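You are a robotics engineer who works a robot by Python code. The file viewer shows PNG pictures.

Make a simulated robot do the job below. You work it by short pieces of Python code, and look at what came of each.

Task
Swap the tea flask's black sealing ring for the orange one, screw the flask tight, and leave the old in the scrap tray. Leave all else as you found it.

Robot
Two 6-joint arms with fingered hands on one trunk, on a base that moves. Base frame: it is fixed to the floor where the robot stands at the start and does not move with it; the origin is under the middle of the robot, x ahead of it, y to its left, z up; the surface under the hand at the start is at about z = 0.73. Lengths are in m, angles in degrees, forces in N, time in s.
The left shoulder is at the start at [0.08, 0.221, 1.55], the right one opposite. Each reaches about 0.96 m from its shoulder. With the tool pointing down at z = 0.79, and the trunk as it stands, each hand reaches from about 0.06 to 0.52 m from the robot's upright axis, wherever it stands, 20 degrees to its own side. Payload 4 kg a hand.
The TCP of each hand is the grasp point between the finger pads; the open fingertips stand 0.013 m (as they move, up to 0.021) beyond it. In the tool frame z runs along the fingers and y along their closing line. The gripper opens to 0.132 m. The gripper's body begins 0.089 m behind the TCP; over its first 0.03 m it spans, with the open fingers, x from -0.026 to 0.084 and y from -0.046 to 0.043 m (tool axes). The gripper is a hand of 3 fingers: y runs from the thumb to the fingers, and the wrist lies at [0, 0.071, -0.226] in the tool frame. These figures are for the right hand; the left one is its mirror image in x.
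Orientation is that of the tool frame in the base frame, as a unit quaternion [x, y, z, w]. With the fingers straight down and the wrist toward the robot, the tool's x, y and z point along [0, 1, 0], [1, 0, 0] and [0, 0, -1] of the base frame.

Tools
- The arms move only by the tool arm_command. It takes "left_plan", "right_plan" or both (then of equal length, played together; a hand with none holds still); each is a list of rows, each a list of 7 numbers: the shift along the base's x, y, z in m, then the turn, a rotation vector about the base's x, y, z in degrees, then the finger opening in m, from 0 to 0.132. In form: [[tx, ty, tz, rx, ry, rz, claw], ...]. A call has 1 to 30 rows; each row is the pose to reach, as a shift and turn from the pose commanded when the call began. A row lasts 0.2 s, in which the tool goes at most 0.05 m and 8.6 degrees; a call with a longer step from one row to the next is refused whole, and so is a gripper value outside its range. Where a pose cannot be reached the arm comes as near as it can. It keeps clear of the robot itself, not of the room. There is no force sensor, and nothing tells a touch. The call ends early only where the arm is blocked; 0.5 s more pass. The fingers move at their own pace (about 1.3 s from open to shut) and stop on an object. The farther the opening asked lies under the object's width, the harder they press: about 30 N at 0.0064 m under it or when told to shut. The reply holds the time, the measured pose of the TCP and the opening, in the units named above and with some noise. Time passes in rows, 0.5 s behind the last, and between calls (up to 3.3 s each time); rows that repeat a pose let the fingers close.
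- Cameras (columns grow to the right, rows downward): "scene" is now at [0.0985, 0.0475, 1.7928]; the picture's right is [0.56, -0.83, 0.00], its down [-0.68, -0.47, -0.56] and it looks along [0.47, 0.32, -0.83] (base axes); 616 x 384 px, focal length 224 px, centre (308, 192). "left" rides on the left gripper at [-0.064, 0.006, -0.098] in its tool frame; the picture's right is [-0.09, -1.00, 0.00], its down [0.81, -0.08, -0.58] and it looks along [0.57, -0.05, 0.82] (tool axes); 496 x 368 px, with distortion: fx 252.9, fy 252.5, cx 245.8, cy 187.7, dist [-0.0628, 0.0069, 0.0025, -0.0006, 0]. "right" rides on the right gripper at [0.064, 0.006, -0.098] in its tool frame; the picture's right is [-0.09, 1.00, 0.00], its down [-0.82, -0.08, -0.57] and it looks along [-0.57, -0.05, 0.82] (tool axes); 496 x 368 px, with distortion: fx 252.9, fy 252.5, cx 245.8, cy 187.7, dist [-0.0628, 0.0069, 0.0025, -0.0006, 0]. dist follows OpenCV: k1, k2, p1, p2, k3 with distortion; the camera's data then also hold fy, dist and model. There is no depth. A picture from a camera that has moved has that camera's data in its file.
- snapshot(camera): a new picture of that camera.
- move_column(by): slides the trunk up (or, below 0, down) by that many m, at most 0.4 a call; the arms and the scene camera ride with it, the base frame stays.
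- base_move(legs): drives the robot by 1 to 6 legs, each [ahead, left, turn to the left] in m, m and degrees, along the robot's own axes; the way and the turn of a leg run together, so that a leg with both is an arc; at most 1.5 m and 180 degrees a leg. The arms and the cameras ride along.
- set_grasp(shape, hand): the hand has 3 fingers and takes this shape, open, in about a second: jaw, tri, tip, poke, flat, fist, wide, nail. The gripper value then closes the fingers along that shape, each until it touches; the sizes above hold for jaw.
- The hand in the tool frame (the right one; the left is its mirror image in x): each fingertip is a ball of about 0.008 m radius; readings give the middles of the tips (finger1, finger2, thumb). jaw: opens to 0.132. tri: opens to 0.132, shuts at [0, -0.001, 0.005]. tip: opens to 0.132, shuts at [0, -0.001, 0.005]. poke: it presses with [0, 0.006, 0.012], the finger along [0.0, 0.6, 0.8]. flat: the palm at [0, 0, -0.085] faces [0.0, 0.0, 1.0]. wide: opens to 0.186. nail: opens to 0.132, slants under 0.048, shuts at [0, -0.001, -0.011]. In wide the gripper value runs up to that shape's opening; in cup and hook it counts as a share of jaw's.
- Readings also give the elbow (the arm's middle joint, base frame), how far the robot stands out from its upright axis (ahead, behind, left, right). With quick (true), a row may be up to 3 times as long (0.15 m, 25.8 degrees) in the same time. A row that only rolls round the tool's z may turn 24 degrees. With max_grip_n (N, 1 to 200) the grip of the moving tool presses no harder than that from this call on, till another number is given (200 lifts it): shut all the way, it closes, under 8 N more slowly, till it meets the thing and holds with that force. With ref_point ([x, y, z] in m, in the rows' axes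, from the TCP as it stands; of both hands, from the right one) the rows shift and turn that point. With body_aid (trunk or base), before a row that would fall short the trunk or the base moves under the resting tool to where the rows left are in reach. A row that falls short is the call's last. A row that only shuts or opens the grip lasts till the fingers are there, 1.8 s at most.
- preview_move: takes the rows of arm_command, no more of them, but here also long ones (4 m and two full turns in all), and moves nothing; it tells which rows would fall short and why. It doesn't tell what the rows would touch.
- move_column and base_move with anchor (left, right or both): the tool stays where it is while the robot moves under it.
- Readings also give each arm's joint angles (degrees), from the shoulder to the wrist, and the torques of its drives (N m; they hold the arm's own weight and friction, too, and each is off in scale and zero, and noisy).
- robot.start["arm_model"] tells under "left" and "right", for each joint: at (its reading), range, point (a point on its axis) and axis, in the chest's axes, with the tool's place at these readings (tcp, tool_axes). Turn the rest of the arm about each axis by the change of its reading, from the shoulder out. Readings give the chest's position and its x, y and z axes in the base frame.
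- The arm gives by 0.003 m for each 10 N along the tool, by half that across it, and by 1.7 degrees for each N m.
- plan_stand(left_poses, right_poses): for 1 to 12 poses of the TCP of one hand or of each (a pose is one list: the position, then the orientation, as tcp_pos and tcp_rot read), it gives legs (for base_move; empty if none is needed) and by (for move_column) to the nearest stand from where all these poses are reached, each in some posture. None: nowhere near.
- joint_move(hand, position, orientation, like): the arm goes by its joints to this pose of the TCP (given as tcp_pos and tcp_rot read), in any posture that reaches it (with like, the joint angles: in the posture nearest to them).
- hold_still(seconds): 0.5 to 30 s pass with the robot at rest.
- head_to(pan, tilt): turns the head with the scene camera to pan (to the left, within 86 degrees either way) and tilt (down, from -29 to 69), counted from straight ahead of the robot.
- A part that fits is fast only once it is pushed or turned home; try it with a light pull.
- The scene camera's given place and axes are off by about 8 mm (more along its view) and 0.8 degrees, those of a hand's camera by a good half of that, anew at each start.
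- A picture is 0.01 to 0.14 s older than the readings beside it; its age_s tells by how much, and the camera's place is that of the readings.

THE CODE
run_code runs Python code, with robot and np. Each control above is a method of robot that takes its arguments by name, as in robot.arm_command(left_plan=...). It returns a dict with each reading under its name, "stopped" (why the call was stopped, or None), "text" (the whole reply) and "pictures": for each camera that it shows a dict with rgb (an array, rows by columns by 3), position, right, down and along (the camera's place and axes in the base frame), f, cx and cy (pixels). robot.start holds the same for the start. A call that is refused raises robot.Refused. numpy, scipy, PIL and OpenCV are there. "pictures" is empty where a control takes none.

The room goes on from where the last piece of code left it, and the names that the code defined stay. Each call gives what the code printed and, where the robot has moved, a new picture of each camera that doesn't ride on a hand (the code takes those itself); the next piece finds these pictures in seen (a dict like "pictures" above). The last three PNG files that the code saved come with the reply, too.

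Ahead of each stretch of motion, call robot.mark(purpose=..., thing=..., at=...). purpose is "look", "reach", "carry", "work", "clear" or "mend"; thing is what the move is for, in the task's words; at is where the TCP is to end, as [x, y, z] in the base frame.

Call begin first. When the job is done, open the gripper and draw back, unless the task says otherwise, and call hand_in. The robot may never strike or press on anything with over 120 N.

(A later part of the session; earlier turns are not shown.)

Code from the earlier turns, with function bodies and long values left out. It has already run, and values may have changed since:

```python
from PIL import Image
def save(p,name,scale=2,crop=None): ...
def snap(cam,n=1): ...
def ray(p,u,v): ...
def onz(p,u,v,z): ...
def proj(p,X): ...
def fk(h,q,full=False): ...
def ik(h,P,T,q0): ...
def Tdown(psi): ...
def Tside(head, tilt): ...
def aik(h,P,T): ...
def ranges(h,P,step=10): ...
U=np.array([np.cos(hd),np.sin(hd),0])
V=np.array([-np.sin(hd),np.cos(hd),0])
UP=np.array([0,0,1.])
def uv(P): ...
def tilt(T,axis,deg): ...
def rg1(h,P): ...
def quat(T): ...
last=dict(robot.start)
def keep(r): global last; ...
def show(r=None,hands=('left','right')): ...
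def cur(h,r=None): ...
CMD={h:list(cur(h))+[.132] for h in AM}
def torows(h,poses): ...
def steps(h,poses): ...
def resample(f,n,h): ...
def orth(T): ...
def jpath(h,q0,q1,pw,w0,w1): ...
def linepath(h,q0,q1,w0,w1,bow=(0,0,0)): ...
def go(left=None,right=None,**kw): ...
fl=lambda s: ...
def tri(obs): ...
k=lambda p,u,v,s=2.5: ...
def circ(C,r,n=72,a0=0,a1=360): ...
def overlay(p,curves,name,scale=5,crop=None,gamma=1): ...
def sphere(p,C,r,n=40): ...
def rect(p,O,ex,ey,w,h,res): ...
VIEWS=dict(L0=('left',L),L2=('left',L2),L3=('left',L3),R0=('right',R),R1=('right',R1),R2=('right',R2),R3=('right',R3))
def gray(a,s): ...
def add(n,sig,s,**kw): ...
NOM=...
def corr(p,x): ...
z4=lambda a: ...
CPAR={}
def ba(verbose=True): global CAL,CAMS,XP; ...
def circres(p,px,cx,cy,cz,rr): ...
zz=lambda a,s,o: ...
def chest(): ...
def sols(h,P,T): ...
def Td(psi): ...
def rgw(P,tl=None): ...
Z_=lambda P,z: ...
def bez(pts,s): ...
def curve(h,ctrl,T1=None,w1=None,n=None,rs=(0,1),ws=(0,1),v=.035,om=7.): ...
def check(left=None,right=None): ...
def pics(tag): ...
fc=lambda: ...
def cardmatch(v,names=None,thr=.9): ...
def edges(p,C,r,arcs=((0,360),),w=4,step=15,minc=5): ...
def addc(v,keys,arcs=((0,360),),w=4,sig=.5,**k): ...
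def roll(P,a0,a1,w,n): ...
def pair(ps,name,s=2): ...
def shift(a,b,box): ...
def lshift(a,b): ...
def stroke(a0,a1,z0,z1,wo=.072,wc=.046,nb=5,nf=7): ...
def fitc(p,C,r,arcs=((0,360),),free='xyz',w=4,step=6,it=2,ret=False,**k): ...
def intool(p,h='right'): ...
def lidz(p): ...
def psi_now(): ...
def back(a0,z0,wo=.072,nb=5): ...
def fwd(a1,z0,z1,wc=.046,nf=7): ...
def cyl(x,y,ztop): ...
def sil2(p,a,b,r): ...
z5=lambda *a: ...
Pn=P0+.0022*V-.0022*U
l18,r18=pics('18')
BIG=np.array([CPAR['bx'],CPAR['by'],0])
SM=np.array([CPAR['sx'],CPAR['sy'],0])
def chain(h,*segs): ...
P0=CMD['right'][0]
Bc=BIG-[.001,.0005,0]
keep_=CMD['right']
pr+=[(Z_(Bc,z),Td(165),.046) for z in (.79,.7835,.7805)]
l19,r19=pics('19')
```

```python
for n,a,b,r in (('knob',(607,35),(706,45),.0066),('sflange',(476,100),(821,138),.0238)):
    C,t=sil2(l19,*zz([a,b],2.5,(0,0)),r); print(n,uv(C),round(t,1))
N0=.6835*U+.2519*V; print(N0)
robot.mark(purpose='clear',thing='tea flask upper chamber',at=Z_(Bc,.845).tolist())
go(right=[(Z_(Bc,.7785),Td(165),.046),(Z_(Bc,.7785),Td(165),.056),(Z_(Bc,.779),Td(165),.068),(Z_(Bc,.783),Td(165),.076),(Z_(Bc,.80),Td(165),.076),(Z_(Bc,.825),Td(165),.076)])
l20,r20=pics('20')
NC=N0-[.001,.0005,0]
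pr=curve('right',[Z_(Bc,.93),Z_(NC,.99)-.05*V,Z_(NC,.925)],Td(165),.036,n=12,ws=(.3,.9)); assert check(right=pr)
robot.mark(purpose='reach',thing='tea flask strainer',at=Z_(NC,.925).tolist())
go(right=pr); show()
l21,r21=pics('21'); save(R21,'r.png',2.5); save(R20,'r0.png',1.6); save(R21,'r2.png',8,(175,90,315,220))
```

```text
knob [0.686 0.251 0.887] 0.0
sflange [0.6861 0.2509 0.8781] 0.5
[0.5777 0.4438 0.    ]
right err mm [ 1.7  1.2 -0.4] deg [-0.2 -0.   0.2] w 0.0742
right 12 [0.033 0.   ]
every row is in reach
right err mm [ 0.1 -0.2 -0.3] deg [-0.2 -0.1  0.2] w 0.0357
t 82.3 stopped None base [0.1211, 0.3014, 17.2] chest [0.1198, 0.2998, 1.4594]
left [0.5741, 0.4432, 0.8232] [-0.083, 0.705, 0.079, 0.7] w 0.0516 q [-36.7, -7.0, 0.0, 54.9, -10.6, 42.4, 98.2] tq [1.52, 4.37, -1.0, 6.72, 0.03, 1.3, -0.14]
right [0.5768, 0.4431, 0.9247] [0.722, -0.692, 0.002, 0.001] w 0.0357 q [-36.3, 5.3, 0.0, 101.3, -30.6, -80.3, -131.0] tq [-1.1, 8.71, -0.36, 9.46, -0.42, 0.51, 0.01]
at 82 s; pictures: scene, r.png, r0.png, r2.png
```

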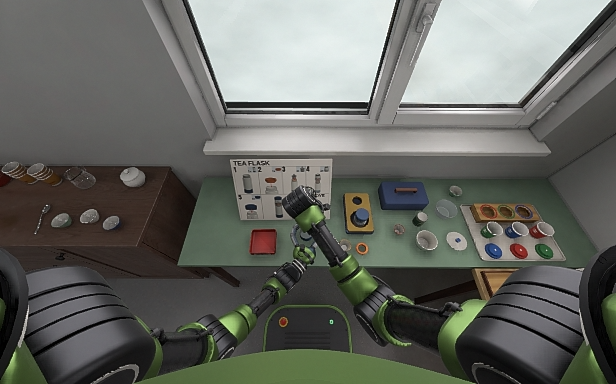

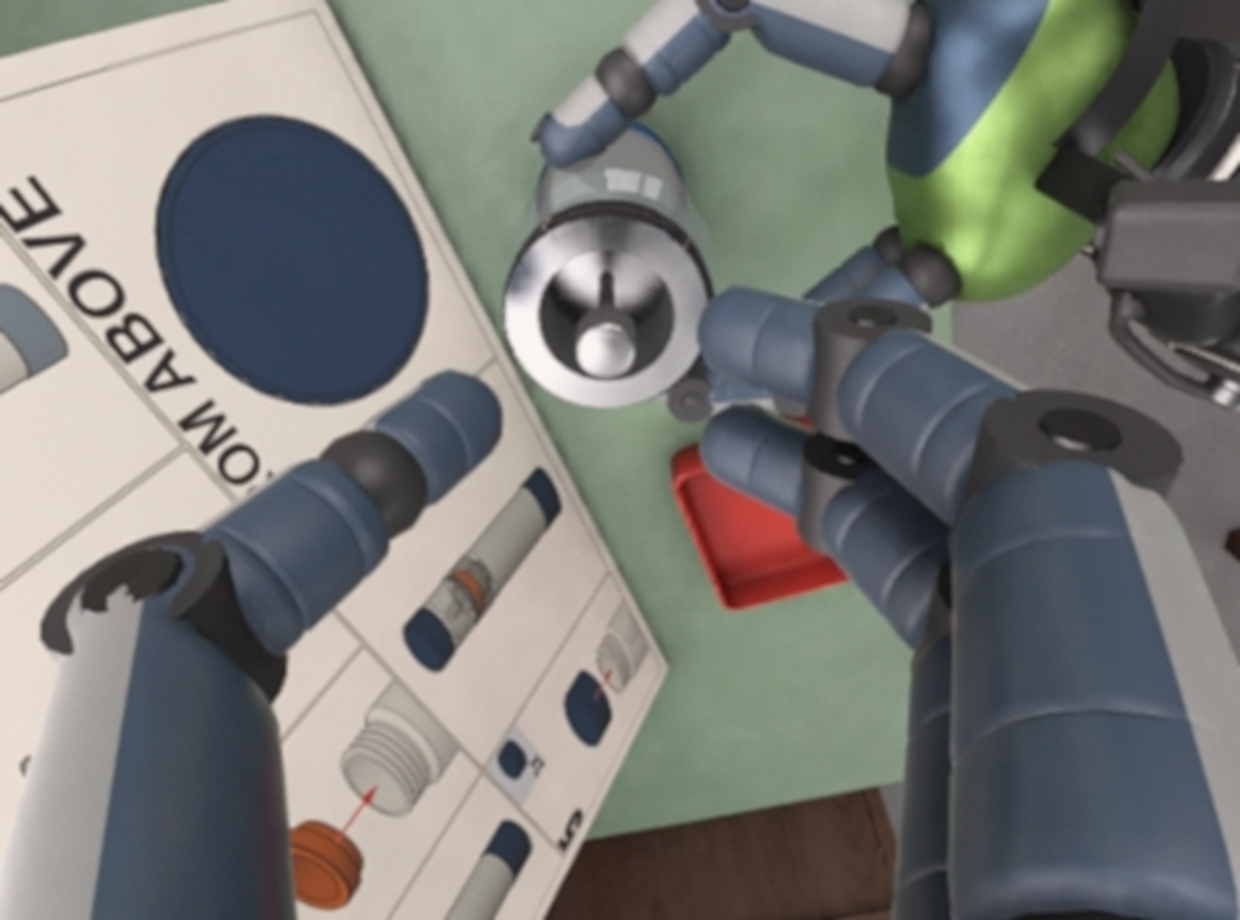

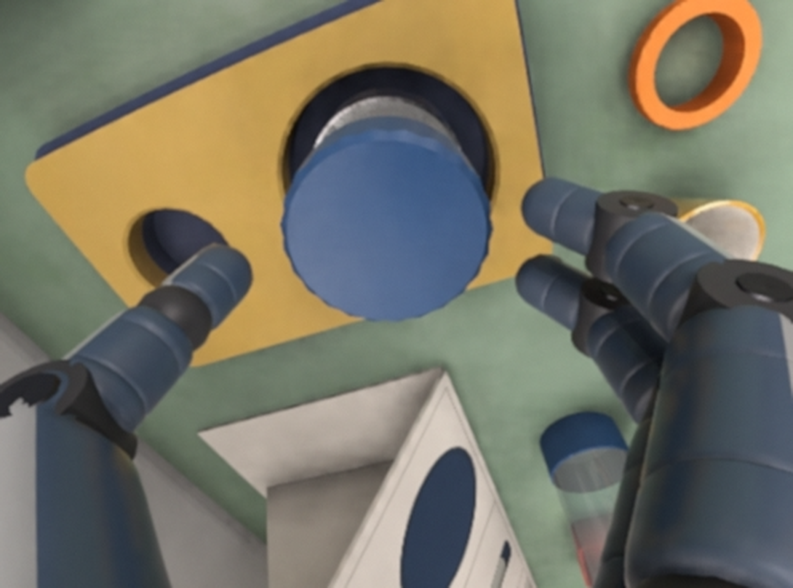

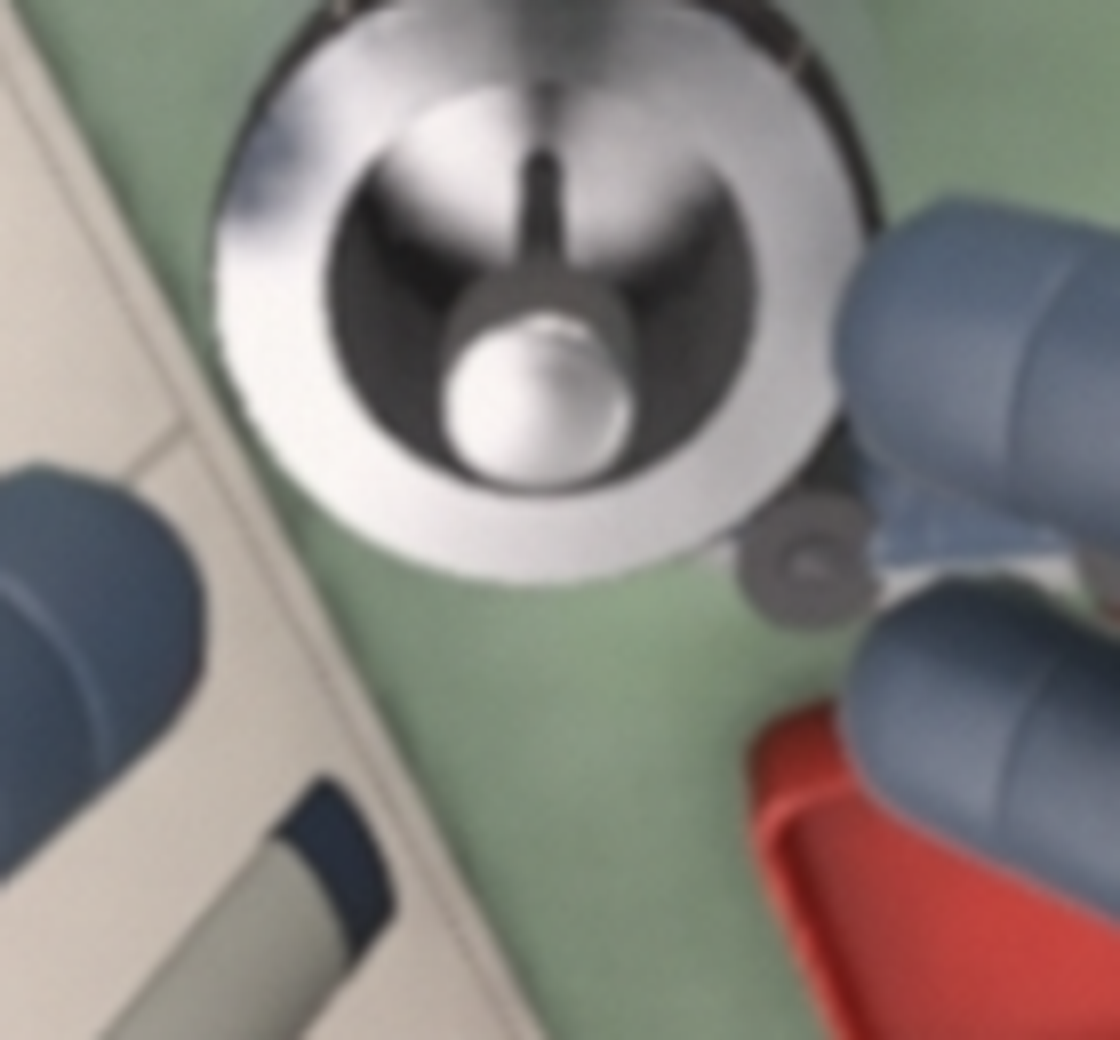

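```python
VIEWS.update(R19=('right',R19),R20=('right',R20),R21=('right',R21),L21=('left',L21))
cardmatch('R21'); cardmatch('L21'); add('cc',.8,2.5,R19=(711,677)); add('cc',.8,1.6,R20=(443,368))
CPAR.update(nx=.578,ny=.4435,zf=.8785,rf=.0235,rfi=.0153,hx=.5781,hy=.4443)
addc('R21',('nx','ny','zf','rf'),((60,190),(290,335)),5); addc('R21',('nx','ny','zf','rfi'),((-30,60),(120,210)),5)
addc('L21',('nx','ny','zf','rfi'),((20,70),(110,160),(200,240),(315,345)),3,step=10); addc('L21',('nx','ny','zf','rf'),((178,215),(340,372)),3,step=8)
addc('L21',('hx','hy','zb','rb'),((200,340),),3); addc('L21',('hx','hy','zt','rb'),((30,150),),3)
addc('R20',('ox','oy','oz','oi'),((130,260),),4); addc('R20',('ox','oy','oz','oR'),((-40,120),),4); addc('R19',('ox','oy','oz','oi'),((130,230),),5)
addc('R20',('sx','sy','hz','sr'),((110,330),),4); addc('R19',('sx','sy','hz','sr'),((120,300),),5); addc('R19',('bx','by','hz','br'),((185,335),),5); addc('R20',('bx','by','hz','br'),((185,355),),4)
ba()
N0=np.array([CPAR['nx'],CPAR['ny'],0]); print(uv(N0))
for z in (.895,.898,.901): print(z,uv(onz(CAMS['R21'],*zz([(538,402)],8,(175,90))[0],z)))
overlay(CAMS['R21'],[circ(Z_(N0,z),r,40) for z,r in ((CPAR['zf'],CPAR['rf']),(CPAR['zf'],CPAR['rfi']),(.885,.0065),(.899,.006))],'r2.png',8,(175,70,315,180))
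overlay(CAMS['L21'],[circ(Z_(N0,z),r,40) for z,r in ((CPAR['zf'],CPAR['rf']),(CPAR['zf'],CPAR['rfi']),(.885,.0065))],'l2.png',6,(160,0,360,110))
```

```text
R21 [('b1', np.float64(0.2), np.float64(0.6)), ('lid', np.float64(-0.4), np.float64(0.9))]
L21 [('lid', np.float64(1.6), np.float64(0.2))]
R21 ('nx', 'ny', 'zf', 'rf') 12
R21 ('nx', 'ny', 'zf', 'rfi') 12
L21 ('nx', 'ny', 'zf', 'rfi') 5
L21 ('nx', 'ny', 'zf', 'rf') 27
L21 ('hx', 'hy', 'zb', 'rb') 9
L21 ('hx', 'hy', 'zt', 'rb') 7
R20 ('ox', 'oy', 'oz', 'oi') 8
R20 ('ox', 'oy', 'oz', 'oR') 11
R19 ('ox', 'oy', 'oz', 'oi') 7
R20 ('sx', 'sy', 'hz', 'sr') 14
R19 ('sx', 'sy', 'hz', 'sr') 11
R19 ('bx', 'by', 'hz', 'br') 10
R20 ('bx', 'by', 'hz', 'br') 11
left mm [-0.2 -0.6  2.7] deg [ 0.01 -0.22  0.6 ] sd [0.5 0.3 0.7] [0.08 0.1  0.08]
right mm [0.9 5.4 6.8] deg [-0.38  0.37  0.22] sd [0.4 0.3 0.7] [0.07 0.07 0.08]
{'prior': 0.7, 'flask': 0.2, 'n2': 0.3, 'ring': 0.3, 'n3': 0.0, 'st': 0.3, 'b3': 0.4, 'i4': 0.3, 'n4': 0.3, 't4': 0.3, 'from': 0.3, 'b1': 0.4, 'lid': 0.4, 'n1': 0.5, 'button': 0.1, 'redcup': 0.4, 'dot': 0.2, 'disc': 0.4, 'bowl': 0.1, 'cc': 1.3, 'ycup': 0.6, 'fdisc': 0.5, 'sil': 0.5, 'mir': 1.0, 'c0 ztop L3': 1.4, 'c1 zlid L3': 0.4, 'c2 zc1 L3': 0.5, 'c3 zc0 L3': 0.7, 'c4 zb L3': 0.3, 'c5 zt L3': 0.6, 'c6 ztop R3': 0.8, 'c7 zlid R3': 1.1, 'c8 zc0 R3': 1.1, 'c9 zb R3': 1.1, 'c10 zt R3': 0.3, 'c11 hz R3': 0.7, 'c12 hz R2': 0.6, 'c13 hz R3': 0.5, 'c14 hz R2': 0.5, 'c15 oz R3': 0.9, 'c16 oz R2': 0.9, 'c17 oz R3': 0.7, 'c18 oz R1': 0.5, 'c19 oz L3': 0.8, 'c20 bz0 R3': 0.5, 'c21 zb L4': 0.3, 'c22 zt L4': 0.2, 'c23 zlid R4': 0.3, 'c24 hz R4': 0.5, 'c25 hz R4': 0.3, 'c26 hz L4': 0.8, 'c27 zb L5': 0.3, 'c28 zt L5': 0.4, 'c29 zlid R5': 0.8, 'c30 ztop R5': 3.4, 'c31 zlt R5': 1.5, 'c32 zb R5': 0.3, 'c33 hz R5': 0.5, 'c34 zf R21':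 3.3, 'c35 zf R21': 0.2, 'c36 zf L21': 1.3, 'c37 zf L21': 1.6, 'c38 zb L21': 0.4, 'c39 zt L21': 0.4, 'c40 oz R20': 0.4, 'c41 oz R20': 0.5, 'c42 oz R19': 0.6, 'c43 hz R20': 1.9, 'c44 hz R19': 1.9, 'c45 hz R19': 3.9, 'c46 hz R20': 2.7}
{'fx': (0.5805, 0.4), 'fy': (0.4438, 0.4), 'ztop': (0.936, 0.6), 'rtop': (0.0279, 0.1), 'zlid': (0.9167, 0.6), 'rlid': (0.0301, 0.2), 'zc1': (0.8828, 0.7), 'zc0': (0.8559, 0.8), 'rc': (0.0298, 0.3), 'zb': (0.7611, 0.6), 'rb': (0.0289, 0.2), 'zt': (0.7309, 0.7), 'bx': (0.7086, 0.4), 'by': (0.2293, 0.5), 'hz': (0.7641, 0.6), 'br': (0.0422, 0.1), 'sx': (0.8027, 0.5), 'sy': (0.2574, 0.5), 'sr': (0.0234, 0.1), 'ox': (0.5839, 0.4), 'oy': (0.1921, 0.5), 'oz': (0.7436, 0.6), 'oR': (0.0252, 0.1), 'oi': (0.0179, 0.1), 'bz0': (0.7372, 1.3), 'zlt': (0.9324, 0.7), 'gx': (0.5794, 0.4), 'gy': (0.444, 0.4), 'nx': (0.5778, 0.4), 'ny': (0.4444, 0.5), 'zf': (0.8789, 0.6), 'rf': (0.0236, 0.1), 'rfi': (0.0157, 0.1), 'hx': (0.5761, 0.7), 'hy': (0.4443, 0.6)}
[0.6838 0.2524 0.    ]
0.895 [0.6842 0.253  0.895 ]
0.898 [0.6837 0.2518 0.898 ]
0.901 [0.6832 0.2505 0.901 ]
at 82 s; pictures: r2.png, l2.png
```

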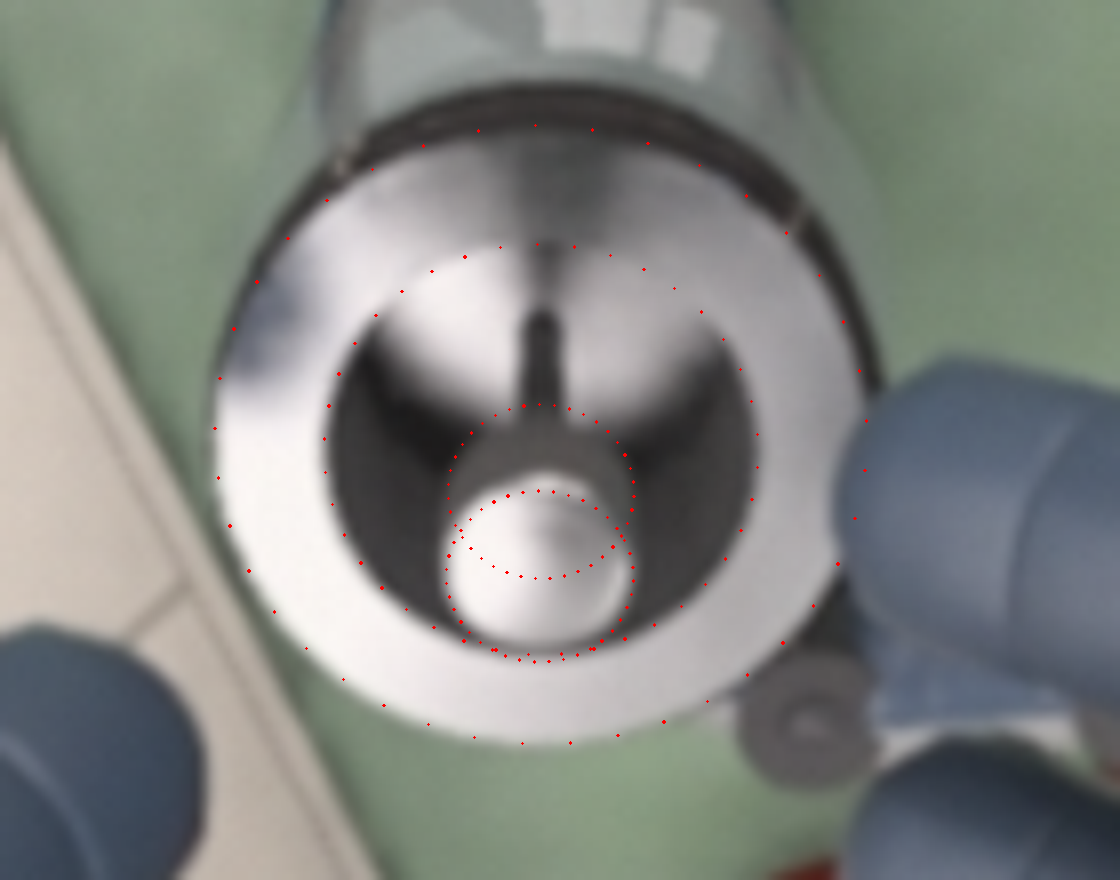

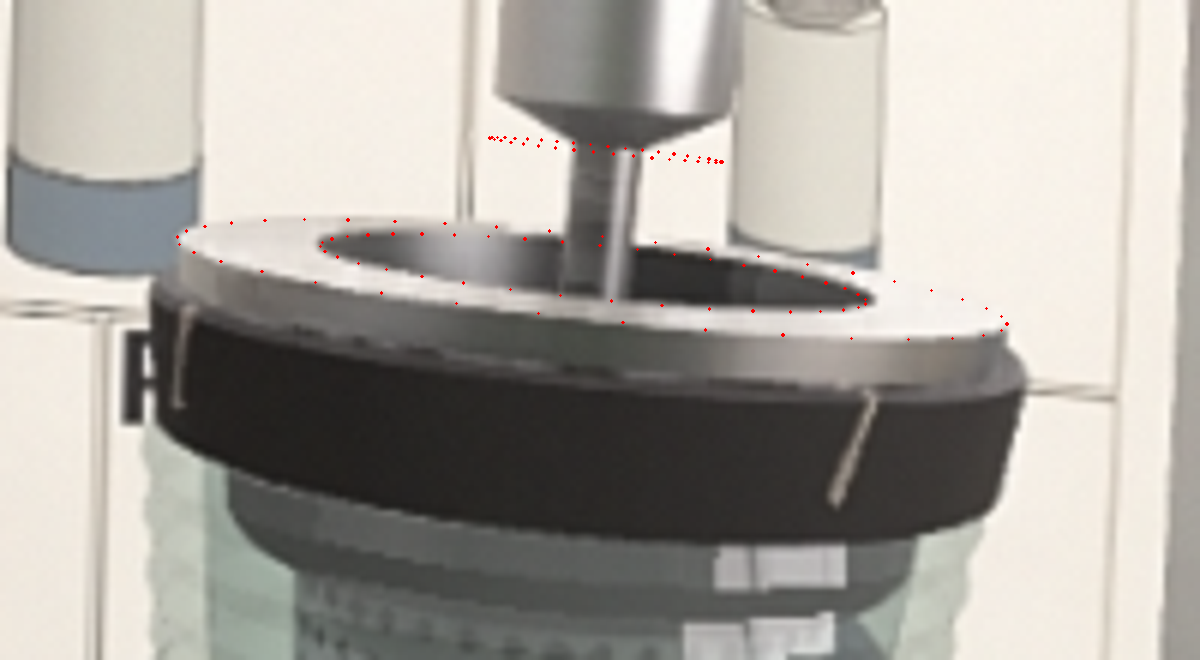

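```python
def Mc(p): return np.stack([p['right'],p['down'],p['along']],1)
def totool(pc,X,h='right'):
    t=corr(NOM[h],CAL[h]); return t['position']+Mc(t)@Mc(pc).T@(np.array(X)-pc['position'])
kt=totool(CAMS['R21'],Z_(N0,.892)); print('knob in tool',kt)
P0,T0,_=CMD['right']; Pk=P0+T0@(kt-[0,.002,.0045]); print(Pk)
pr=[(P0+(Pk-P0)*s,T0,w) for s,w in ((.3,.034),(.7,.032),(1,.030))]
robot.mark(purpose='reach',thing='tea flask strainer',at=Pk.tolist())
go(right=pr)
l22,r22=pics('22')
q=intool(R22); print(fitc(q,[0,.002,.0176],.0157,((180,360),),w=4))
pair([L22,R22],'l.png',1.8)
```

```text
knob in tool [0.0001 0.0001 0.0306]
[0.5786 0.4432 0.8989]
right err mm [-0.   2.7  0.1] deg [-0.2 -0.   0.2] w 0.0307
(array([-0.0003,  0.0008,  0.0216,  0.0157]), 25, 0.17)
at 84 s; pictures: scene, l.png
```

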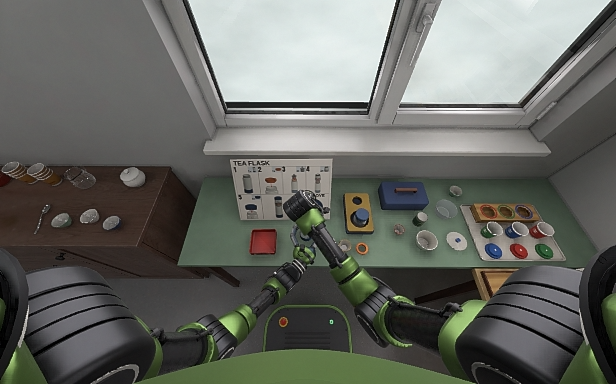

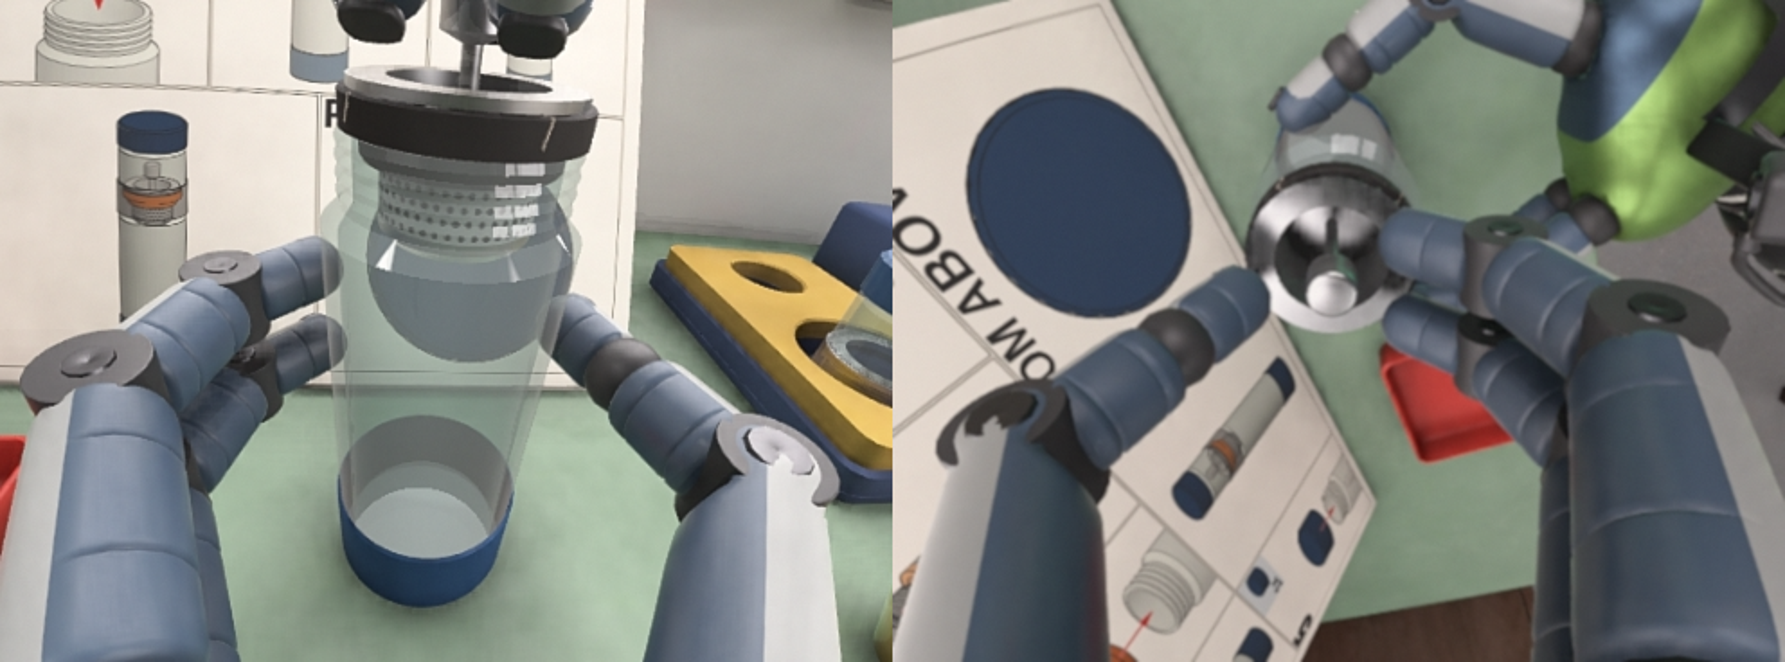

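```python
P0,T0,_=CMD['right']; Pk=P0+T0@[-.0002,-.001,.003]
go(right=[(Pk,T0,.024),(Pk,T0,.016),(Pk,T0,.008),(Pk,T0,0.0),(Pk,T0,0.0)],max_grip_n=12); show(); print(last['right_fingertips'])
l23,r23=pics('23')
q=intool(R23); print(fitc(q,[0,.002,.0186],.0157,((180,360),),w=4))
a=Image.fromarray(L23['rgb'][0:150,160:360]).resize((900,675),Image.BICUBIC); b=Image.fromarray(R23['rgb'][70:220,150:350]).resize((900,675),Image.BICUBIC); Image.fromarray(np.hstack([a,b])).save('l.png')
def zoom2(Lp,Rp,name='l.png',cl=(160,0,360,150),cr=(150,70,350,220)):
    a=Image.fromarray(Lp['rgb'][cl[1]:cl[3],cl[0]:cl[2]]).resize((900,675),Image.BICUBIC); b=Image.fromarray(Rp['rgb'][cr[1]:cr[3],cr[0]:cr[2]]).resize((900,675),Image.BICUBIC); Image.fromarray(np.hstack([a,b])).save(name)
```

```text
right err mm [ 1.1  1.4 -1. ] deg [-0.2 -0.   0.2] w 0.0078
t 85.7 stopped None base [0.1211, 0.3014, 17.2] chest [0.1204, 0.2992, 1.4605]
left [0.5752, 0.4418, 0.823] [-0.083, 0.705, 0.079, 0.7] w 0.0516 q [-36.7, -7.1, 0.0, 54.9, -10.7, 42.4, 98.2] tq [1.03, 4.89, -0.83, 7.04, -0.14, 1.38, -0.15]
right [0.5807, 0.4449, 0.8949] [0.722, -0.692, 0.001, 0.001] w 0.0078 q [-35.9, 4.9, 0.0, 96.9, -30.9, -76.1, -128.9] tq [-1.06, 8.86, -0.43, 9.68, -0.42, 0.48, -0.02]
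[[0.0121, 0.0093, 0.0032], [-0.0123, 0.0084, 0.0047], [0.0002, -0.0079, 0.0012]]
(array([ 0.0079,  0.0054, -0.0074,  0.0157]), 19, 0.35)
at 86 s; pictures: scene, l.png
```

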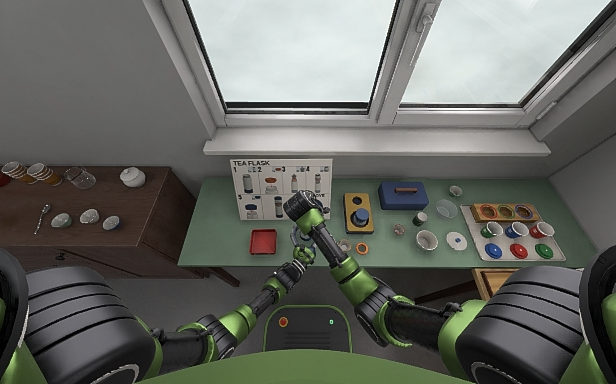

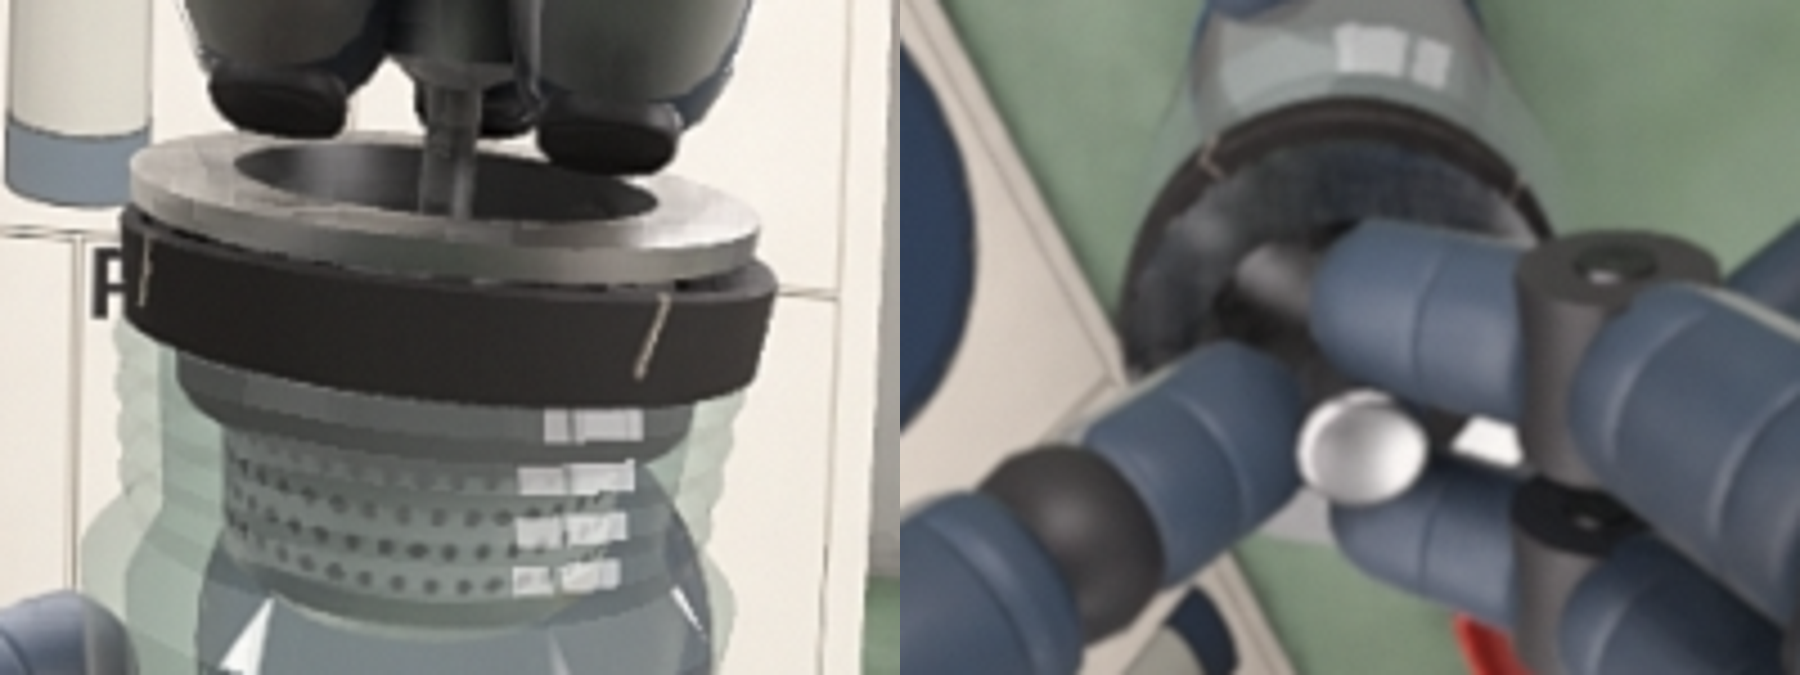

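```python
P0,T0,_=CMD['right']; P1=P0+.0003*U
robot.mark(purpose='carry',thing='tea flask strainer',at=(P1+.022*UP).tolist())
go(right=[(P1+d*UP,T0,0.) for d in (.003,.008,.015,.022)]); show(hands=('right',))
l24,r24=pics('24'); zoom2(L24,R24)
```

```text
right err mm [ 1.2  0.3 -2.1] deg [-0.2 -0.   0.2] w 0.0071
t 87.0 stopped None base [0.1211, 0.3014, 17.2] chest [0.1205, 0.2992, 1.4605]
right [0.5811, 0.4439, 0.9158] [0.722, -0.692, 0.001, 0.001] w 0.0071 q [-35.9, 5.4, 0.0, 99.9, -30.4, -79.0, -130.7] tq [-0.5, 9.65, -0.5, 10.79, -0.47, 0.48, -0.08]
at 87 s; pictures: scene, l.png
```

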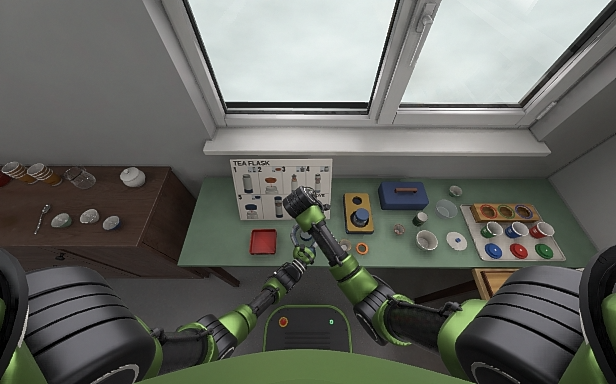

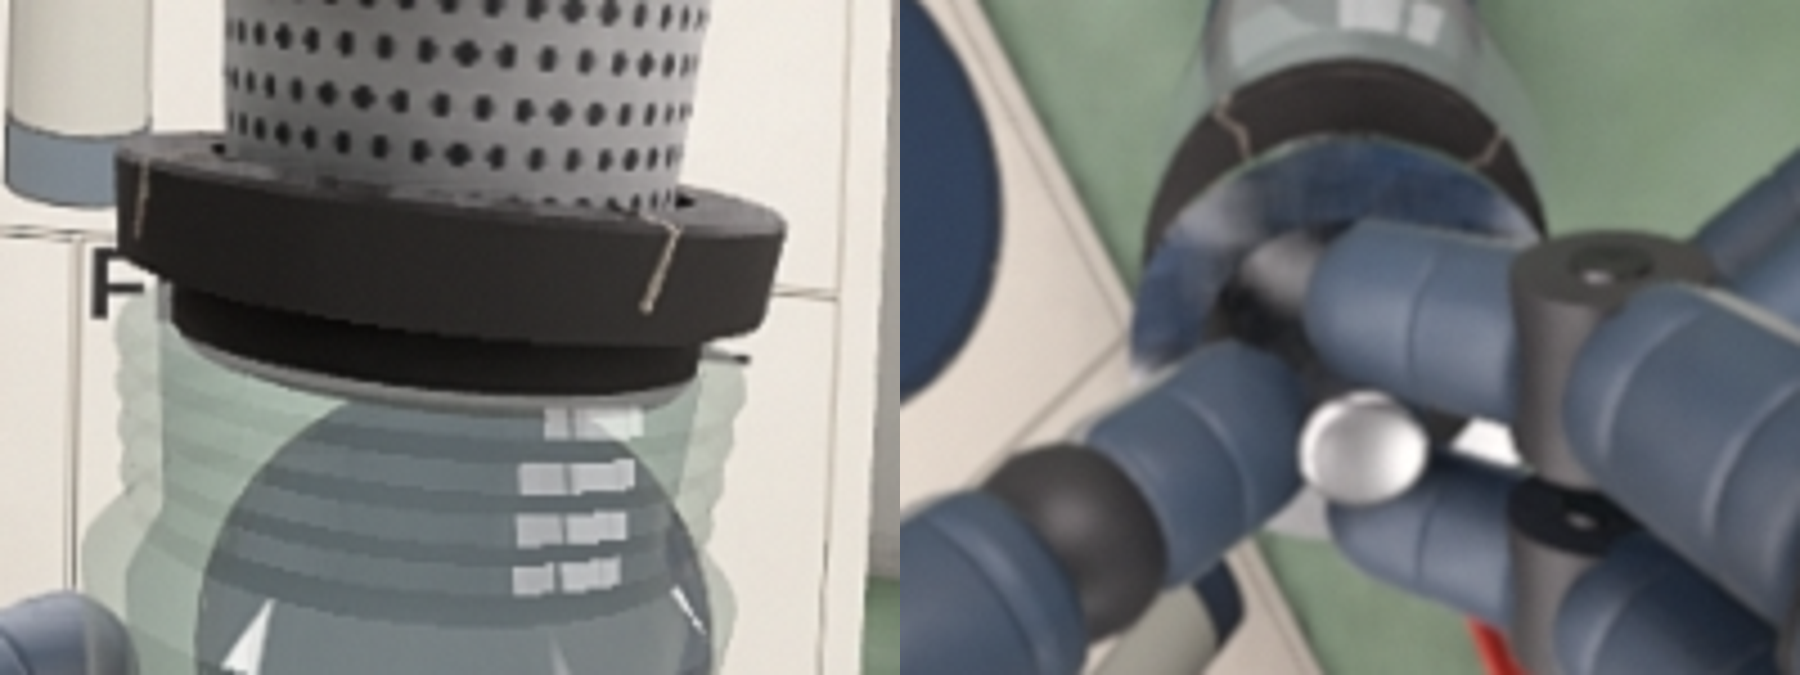

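```python
P0,T0,_=CMD['right']; P1=P0+.0018*U
robot.mark(purpose='mend',thing='tea flask strainer',at=P1.tolist())
go(right=[(P1,T0,0.),(P1+.001*UP,T0,0.)]); show(hands=('right',))
l25,r25=pics('25'); zoom2(L25,R25)
```

```text
right err mm [1.3 2.1 0.1] deg [-0.2 -0.   0.2] w 0.0071
t 87.8 stopped None base [0.1212, 0.3014, 17.2] chest [0.1205, 0.2992, 1.4605]
right [0.5829, 0.4462, 0.919] [0.722, -0.692, 0.001, 0.001] w 0.0071 q [-35.7, 5.7, 0.0, 99.7, -30.4, -79.1, -130.9] tq [-0.15, 9.72, -0.59, 9.82, -0.49, 0.52, -0.06]
at 88 s; pictures: scene, l.png
```

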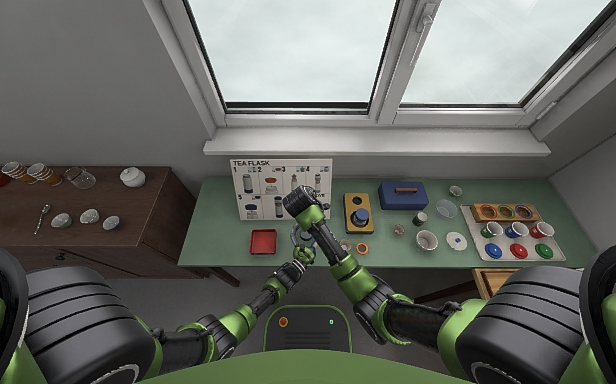

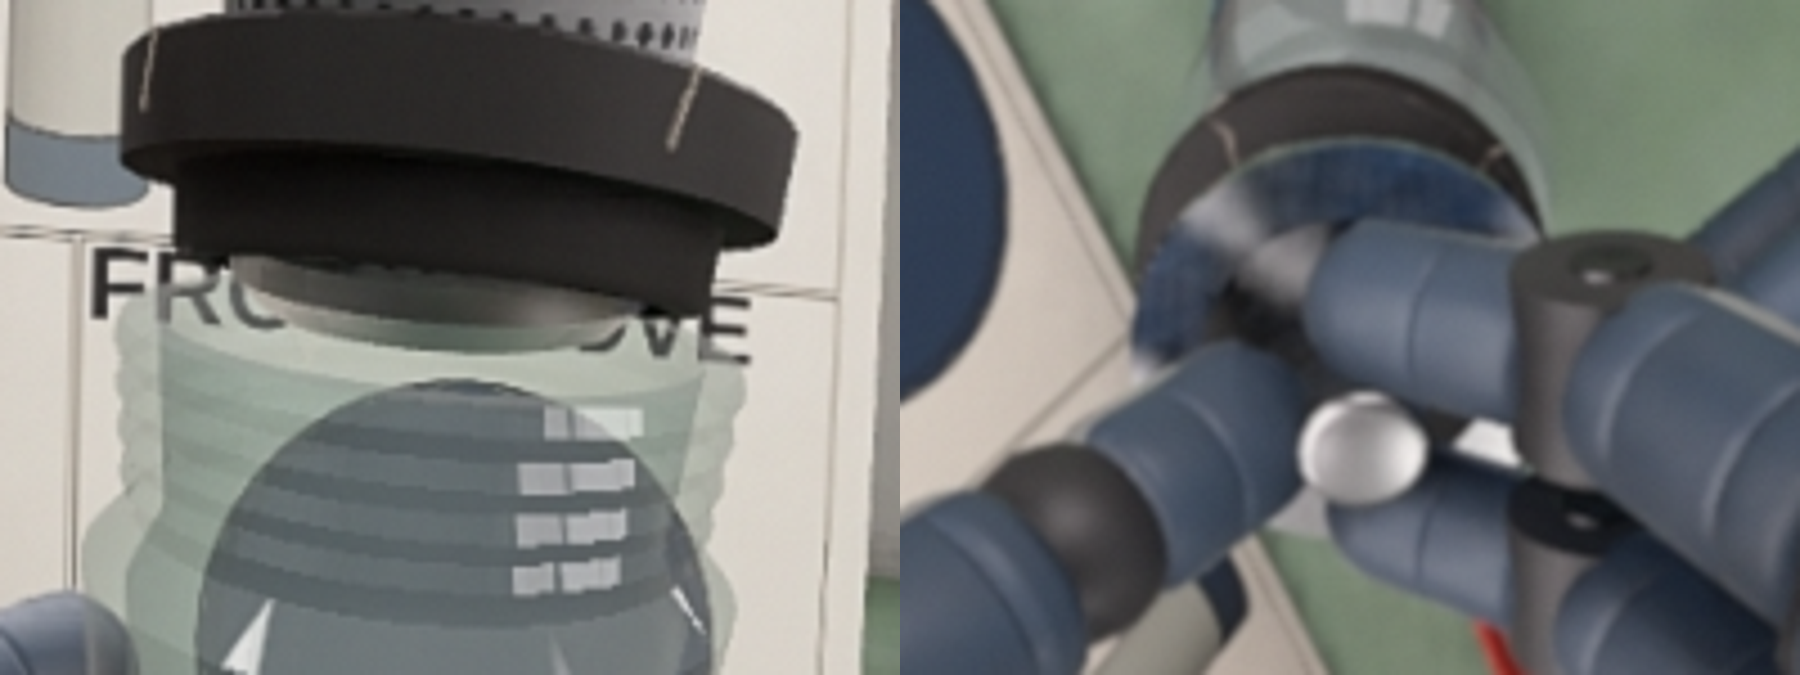

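```python
P0,T0,_=CMD['right']; P1=P0-.0036*U
robot.mark(purpose='mend',thing='tea flask strainer',at=(P1-.003*UP).tolist())
go(right=[((P0+P1)/2,T0,0.),(P1-.001*UP,T0,0.),(P1-.003*UP,T0,0.)]); show(hands=('right',))
l26,r26=pics('26'); zoom2(L26,R26)
```

```text
right err mm [ 0.   0.7 -0.1] deg [-0.2 -0.   0.2] w 0.007
t 88.7 stopped None base [0.1211, 0.3014, 17.2] chest [0.1205, 0.2992, 1.4605]
right [0.5782, 0.4437, 0.9158] [0.722, -0.692, 0.001, 0.001] w 0.007 q [-36.0, 5.2, 0.0, 99.9, -30.5, -78.9, -130.6] tq [-0.72, 8.93, -0.34, 10.03, -0.56, 0.49, -0.04]
at 89 s; pictures: scene, l.png
```

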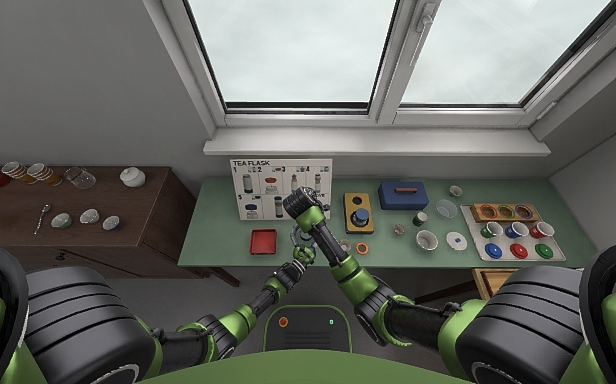

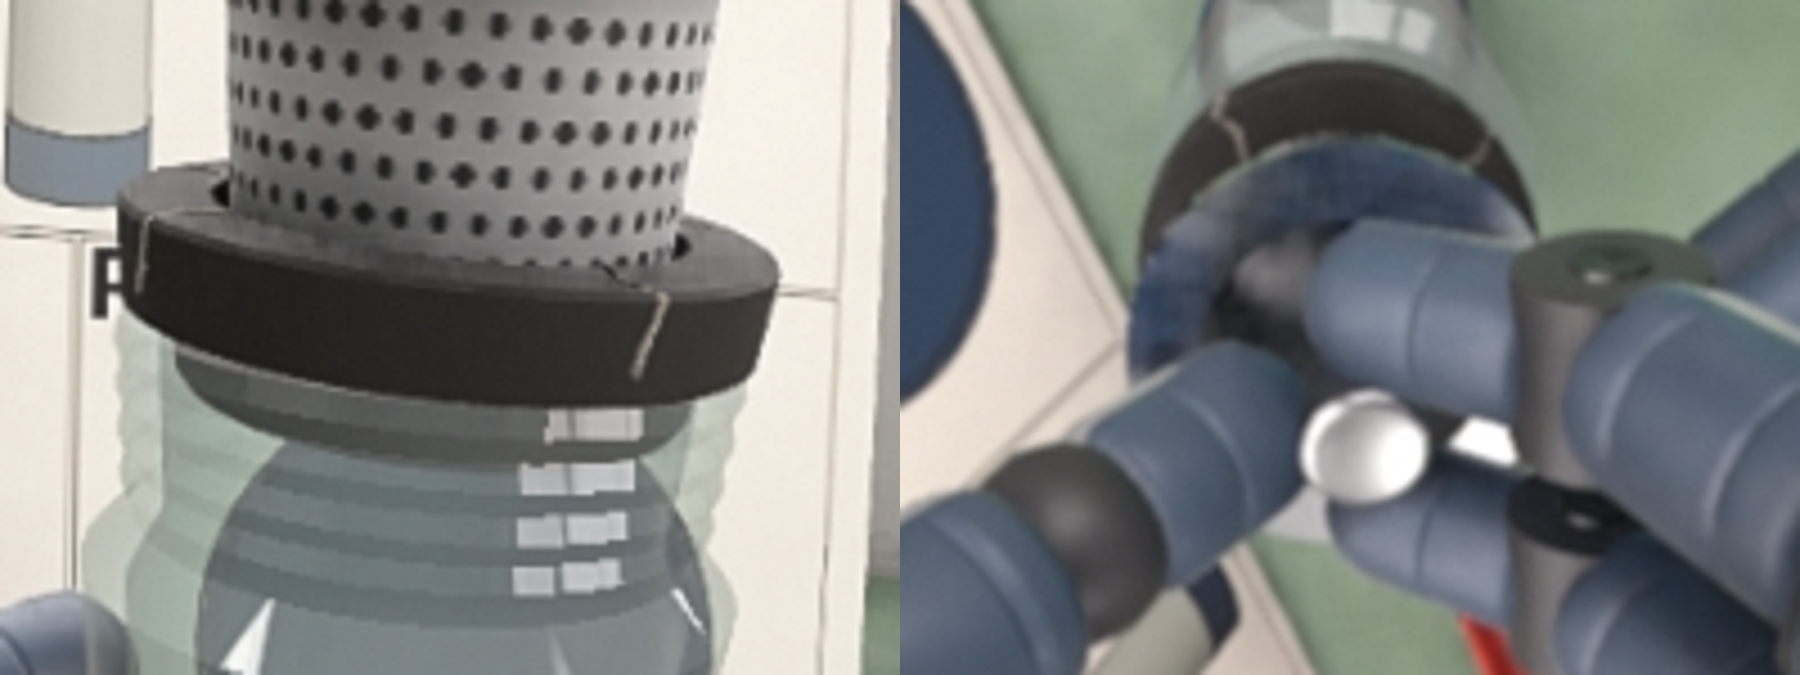

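```python
P0,T0,_=CMD['right']; P1=P0+.0005*V
robot.mark(purpose='carry',thing='tea flask strainer',at=(P1+.015*UP).tolist())
go(right=[(P1+d*UP,T0,0.) for d in (.003,.008,.015)]); show(hands=('right',))
l27,r27=pics('27'); zoom2(L27,R27)
```

```text
right err mm [ 2.   0.6 -0.4] deg [-0.2 -0.   0.2] w 0.007
t 89.8 stopped None base [0.1211, 0.3014, 17.2] chest [0.1205, 0.2992, 1.4605]
right [0.58, 0.4441, 0.9305] [0.722, -0.692, 0.001, 0.001] w 0.007 q [-36.0, 5.6, 0.0, 101.9, -30.3, -80.9, -131.7] tq [-0.95, 8.99, -0.06, 10.44, -0.46, 0.38, -0.1]
at 90 s; pictures: scene, l.png
```

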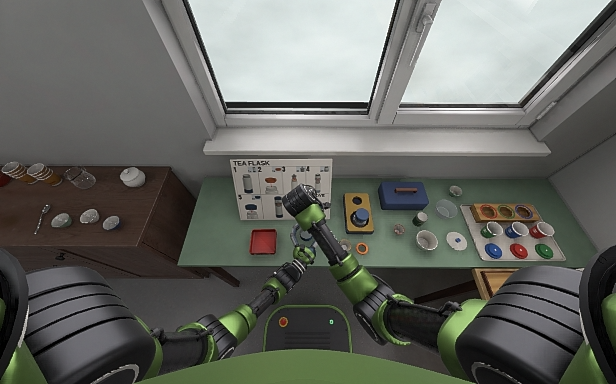

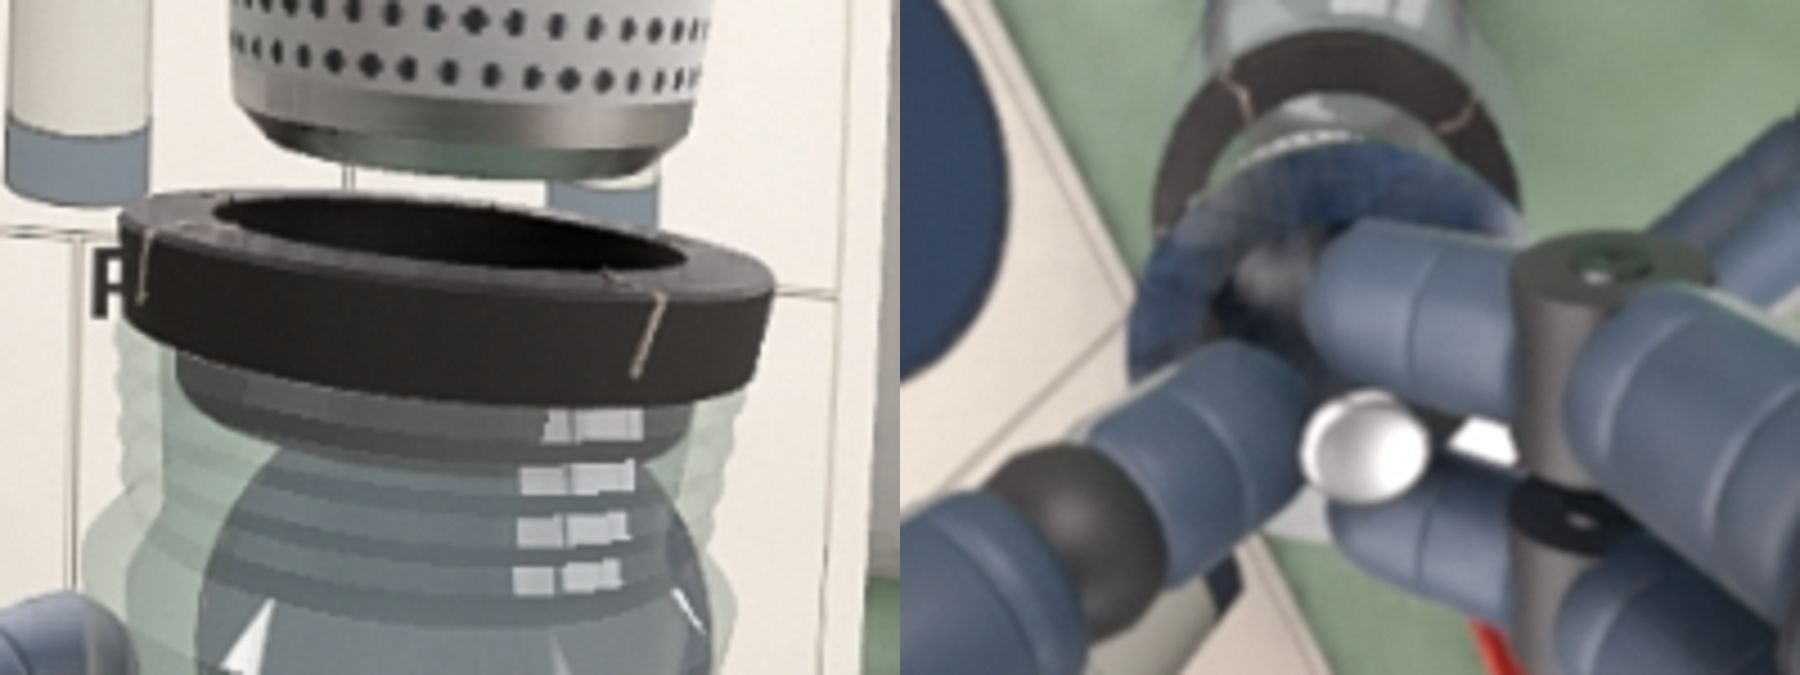

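```python
print('sill',uv(tri([k(CAMS['L2'],101,175),k(CAMS['L3'],50,33)])[0]))
z45=lambda *a:zz(a,4.5,(160,0))
C,t=sil2(l27,*z45((236,100),(693,130)),.0168); print('foot edge',uv(C),t); print(uv(cur('right')[0]),uv(CMD['right'][0]))
SM=np.array([CPAR['sx'],CPAR['sy'],0]); BIG=np.array([CPAR['bx'],CPAR['by'],0]); OR=np.array([CPAR['ox'],CPAR['oy'],0]); print(uv(SM),uv(BIG),uv(OR))
Sc=SM-[.001,.0008,0]; P0=CMD['right'][0]
pr=curve('right',[P0+.03*UP,Z_(P0,.96)-.15*V,Z_(Sc,.94)-.04*U,Z_(Sc,.89),Z_(Sc,.825)],Td(125),n=14,rs=(.15,.85))
pr+=[(Z_(Sc,z),Td(125),0.) for z in (.812,.80,.792,.788)]
for p in pr: print(uv(p[0]))
check(right=pr)
```

```text
sill [0.9619 0.6874 0.9788]
foot edge [0.6838 0.251  0.8852] -1.8480546903274528
[0.6858 0.2515 0.9305] [0.6838 0.2515 0.9309]
[0.8429 0.007  0.    ] [0.7447 0.0082 0.    ] [0.6146 0.0098 0.    ]
[0.6845 0.2411 0.9418]
[0.6876 0.2213 0.9473]
[0.6934 0.1972 0.95  ]
[0.7022 0.1705 0.9506]
[0.7142 0.1423 0.949 ]
[0.7292 0.114  0.9453]
[0.7469 0.0868 0.9392]
[0.7666 0.0618 0.9303]
[0.7874 0.0404 0.9182]
[0.8076 0.0238 0.9023]
[0.8246 0.013  0.8827]
[0.8357 0.008  0.8611]
[0.8407 0.0067 0.8409]
[0.8417 0.0066 0.825 ]
[0.8417 0.0066 0.812 ]
[0.8417 0.0066 0.8   ]
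[0.8417 0.0066 0.792 ]
[0.8417 0.0066 0.788 ]
right 18 [0.033 4.81 ]
every row is in reach
at 90 s; pictures: scene
```

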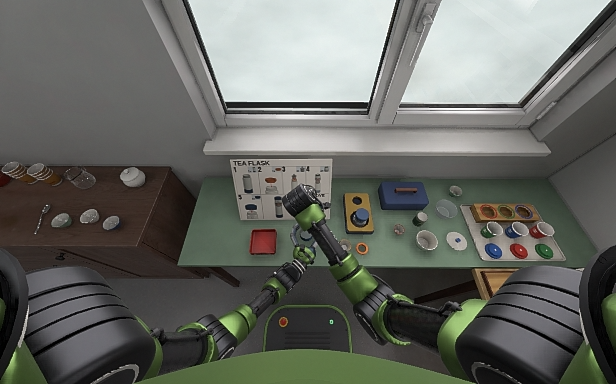

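```python
robot.mark(purpose='carry',thing='tea flask strainer',at=Z_(Sc,.788).tolist())
go(right=pr); show()
l28,r28=pics('28'); save(R28,'r.png',2.5); save(L28,'l.png',8,(380,100,496,220))
```

```text
right err mm [ 1.9  0.1 -1.3] deg [0.1 0.2 0.4] w 0.0068
t 93.9 stopped None base [0.1211, 0.3014, 17.2] chest [0.1214, 0.3003, 1.4598]
left [0.5753, 0.4414, 0.823] [-0.083, 0.705, 0.079, 0.7] w 0.0516 q [-36.8, -7.1, 0.0, 55.0, -10.6, 42.4, 98.1] tq [0.73, 5.01, -1.31, 7.07, 0.06, 1.38, -0.1]
right [0.8036, 0.2567, 0.7867] [-0.443, 0.897, 0.001, -0.001] w 0.0068 q [-4.0, 26.2, 0.0, 48.8, -39.9, -58.5, -105.0] tq [-0.89, 14.02, -0.29, 9.1, -0.55, 0.31, -0.03]
at 94 s; pictures: scene, r.png, l.png
```

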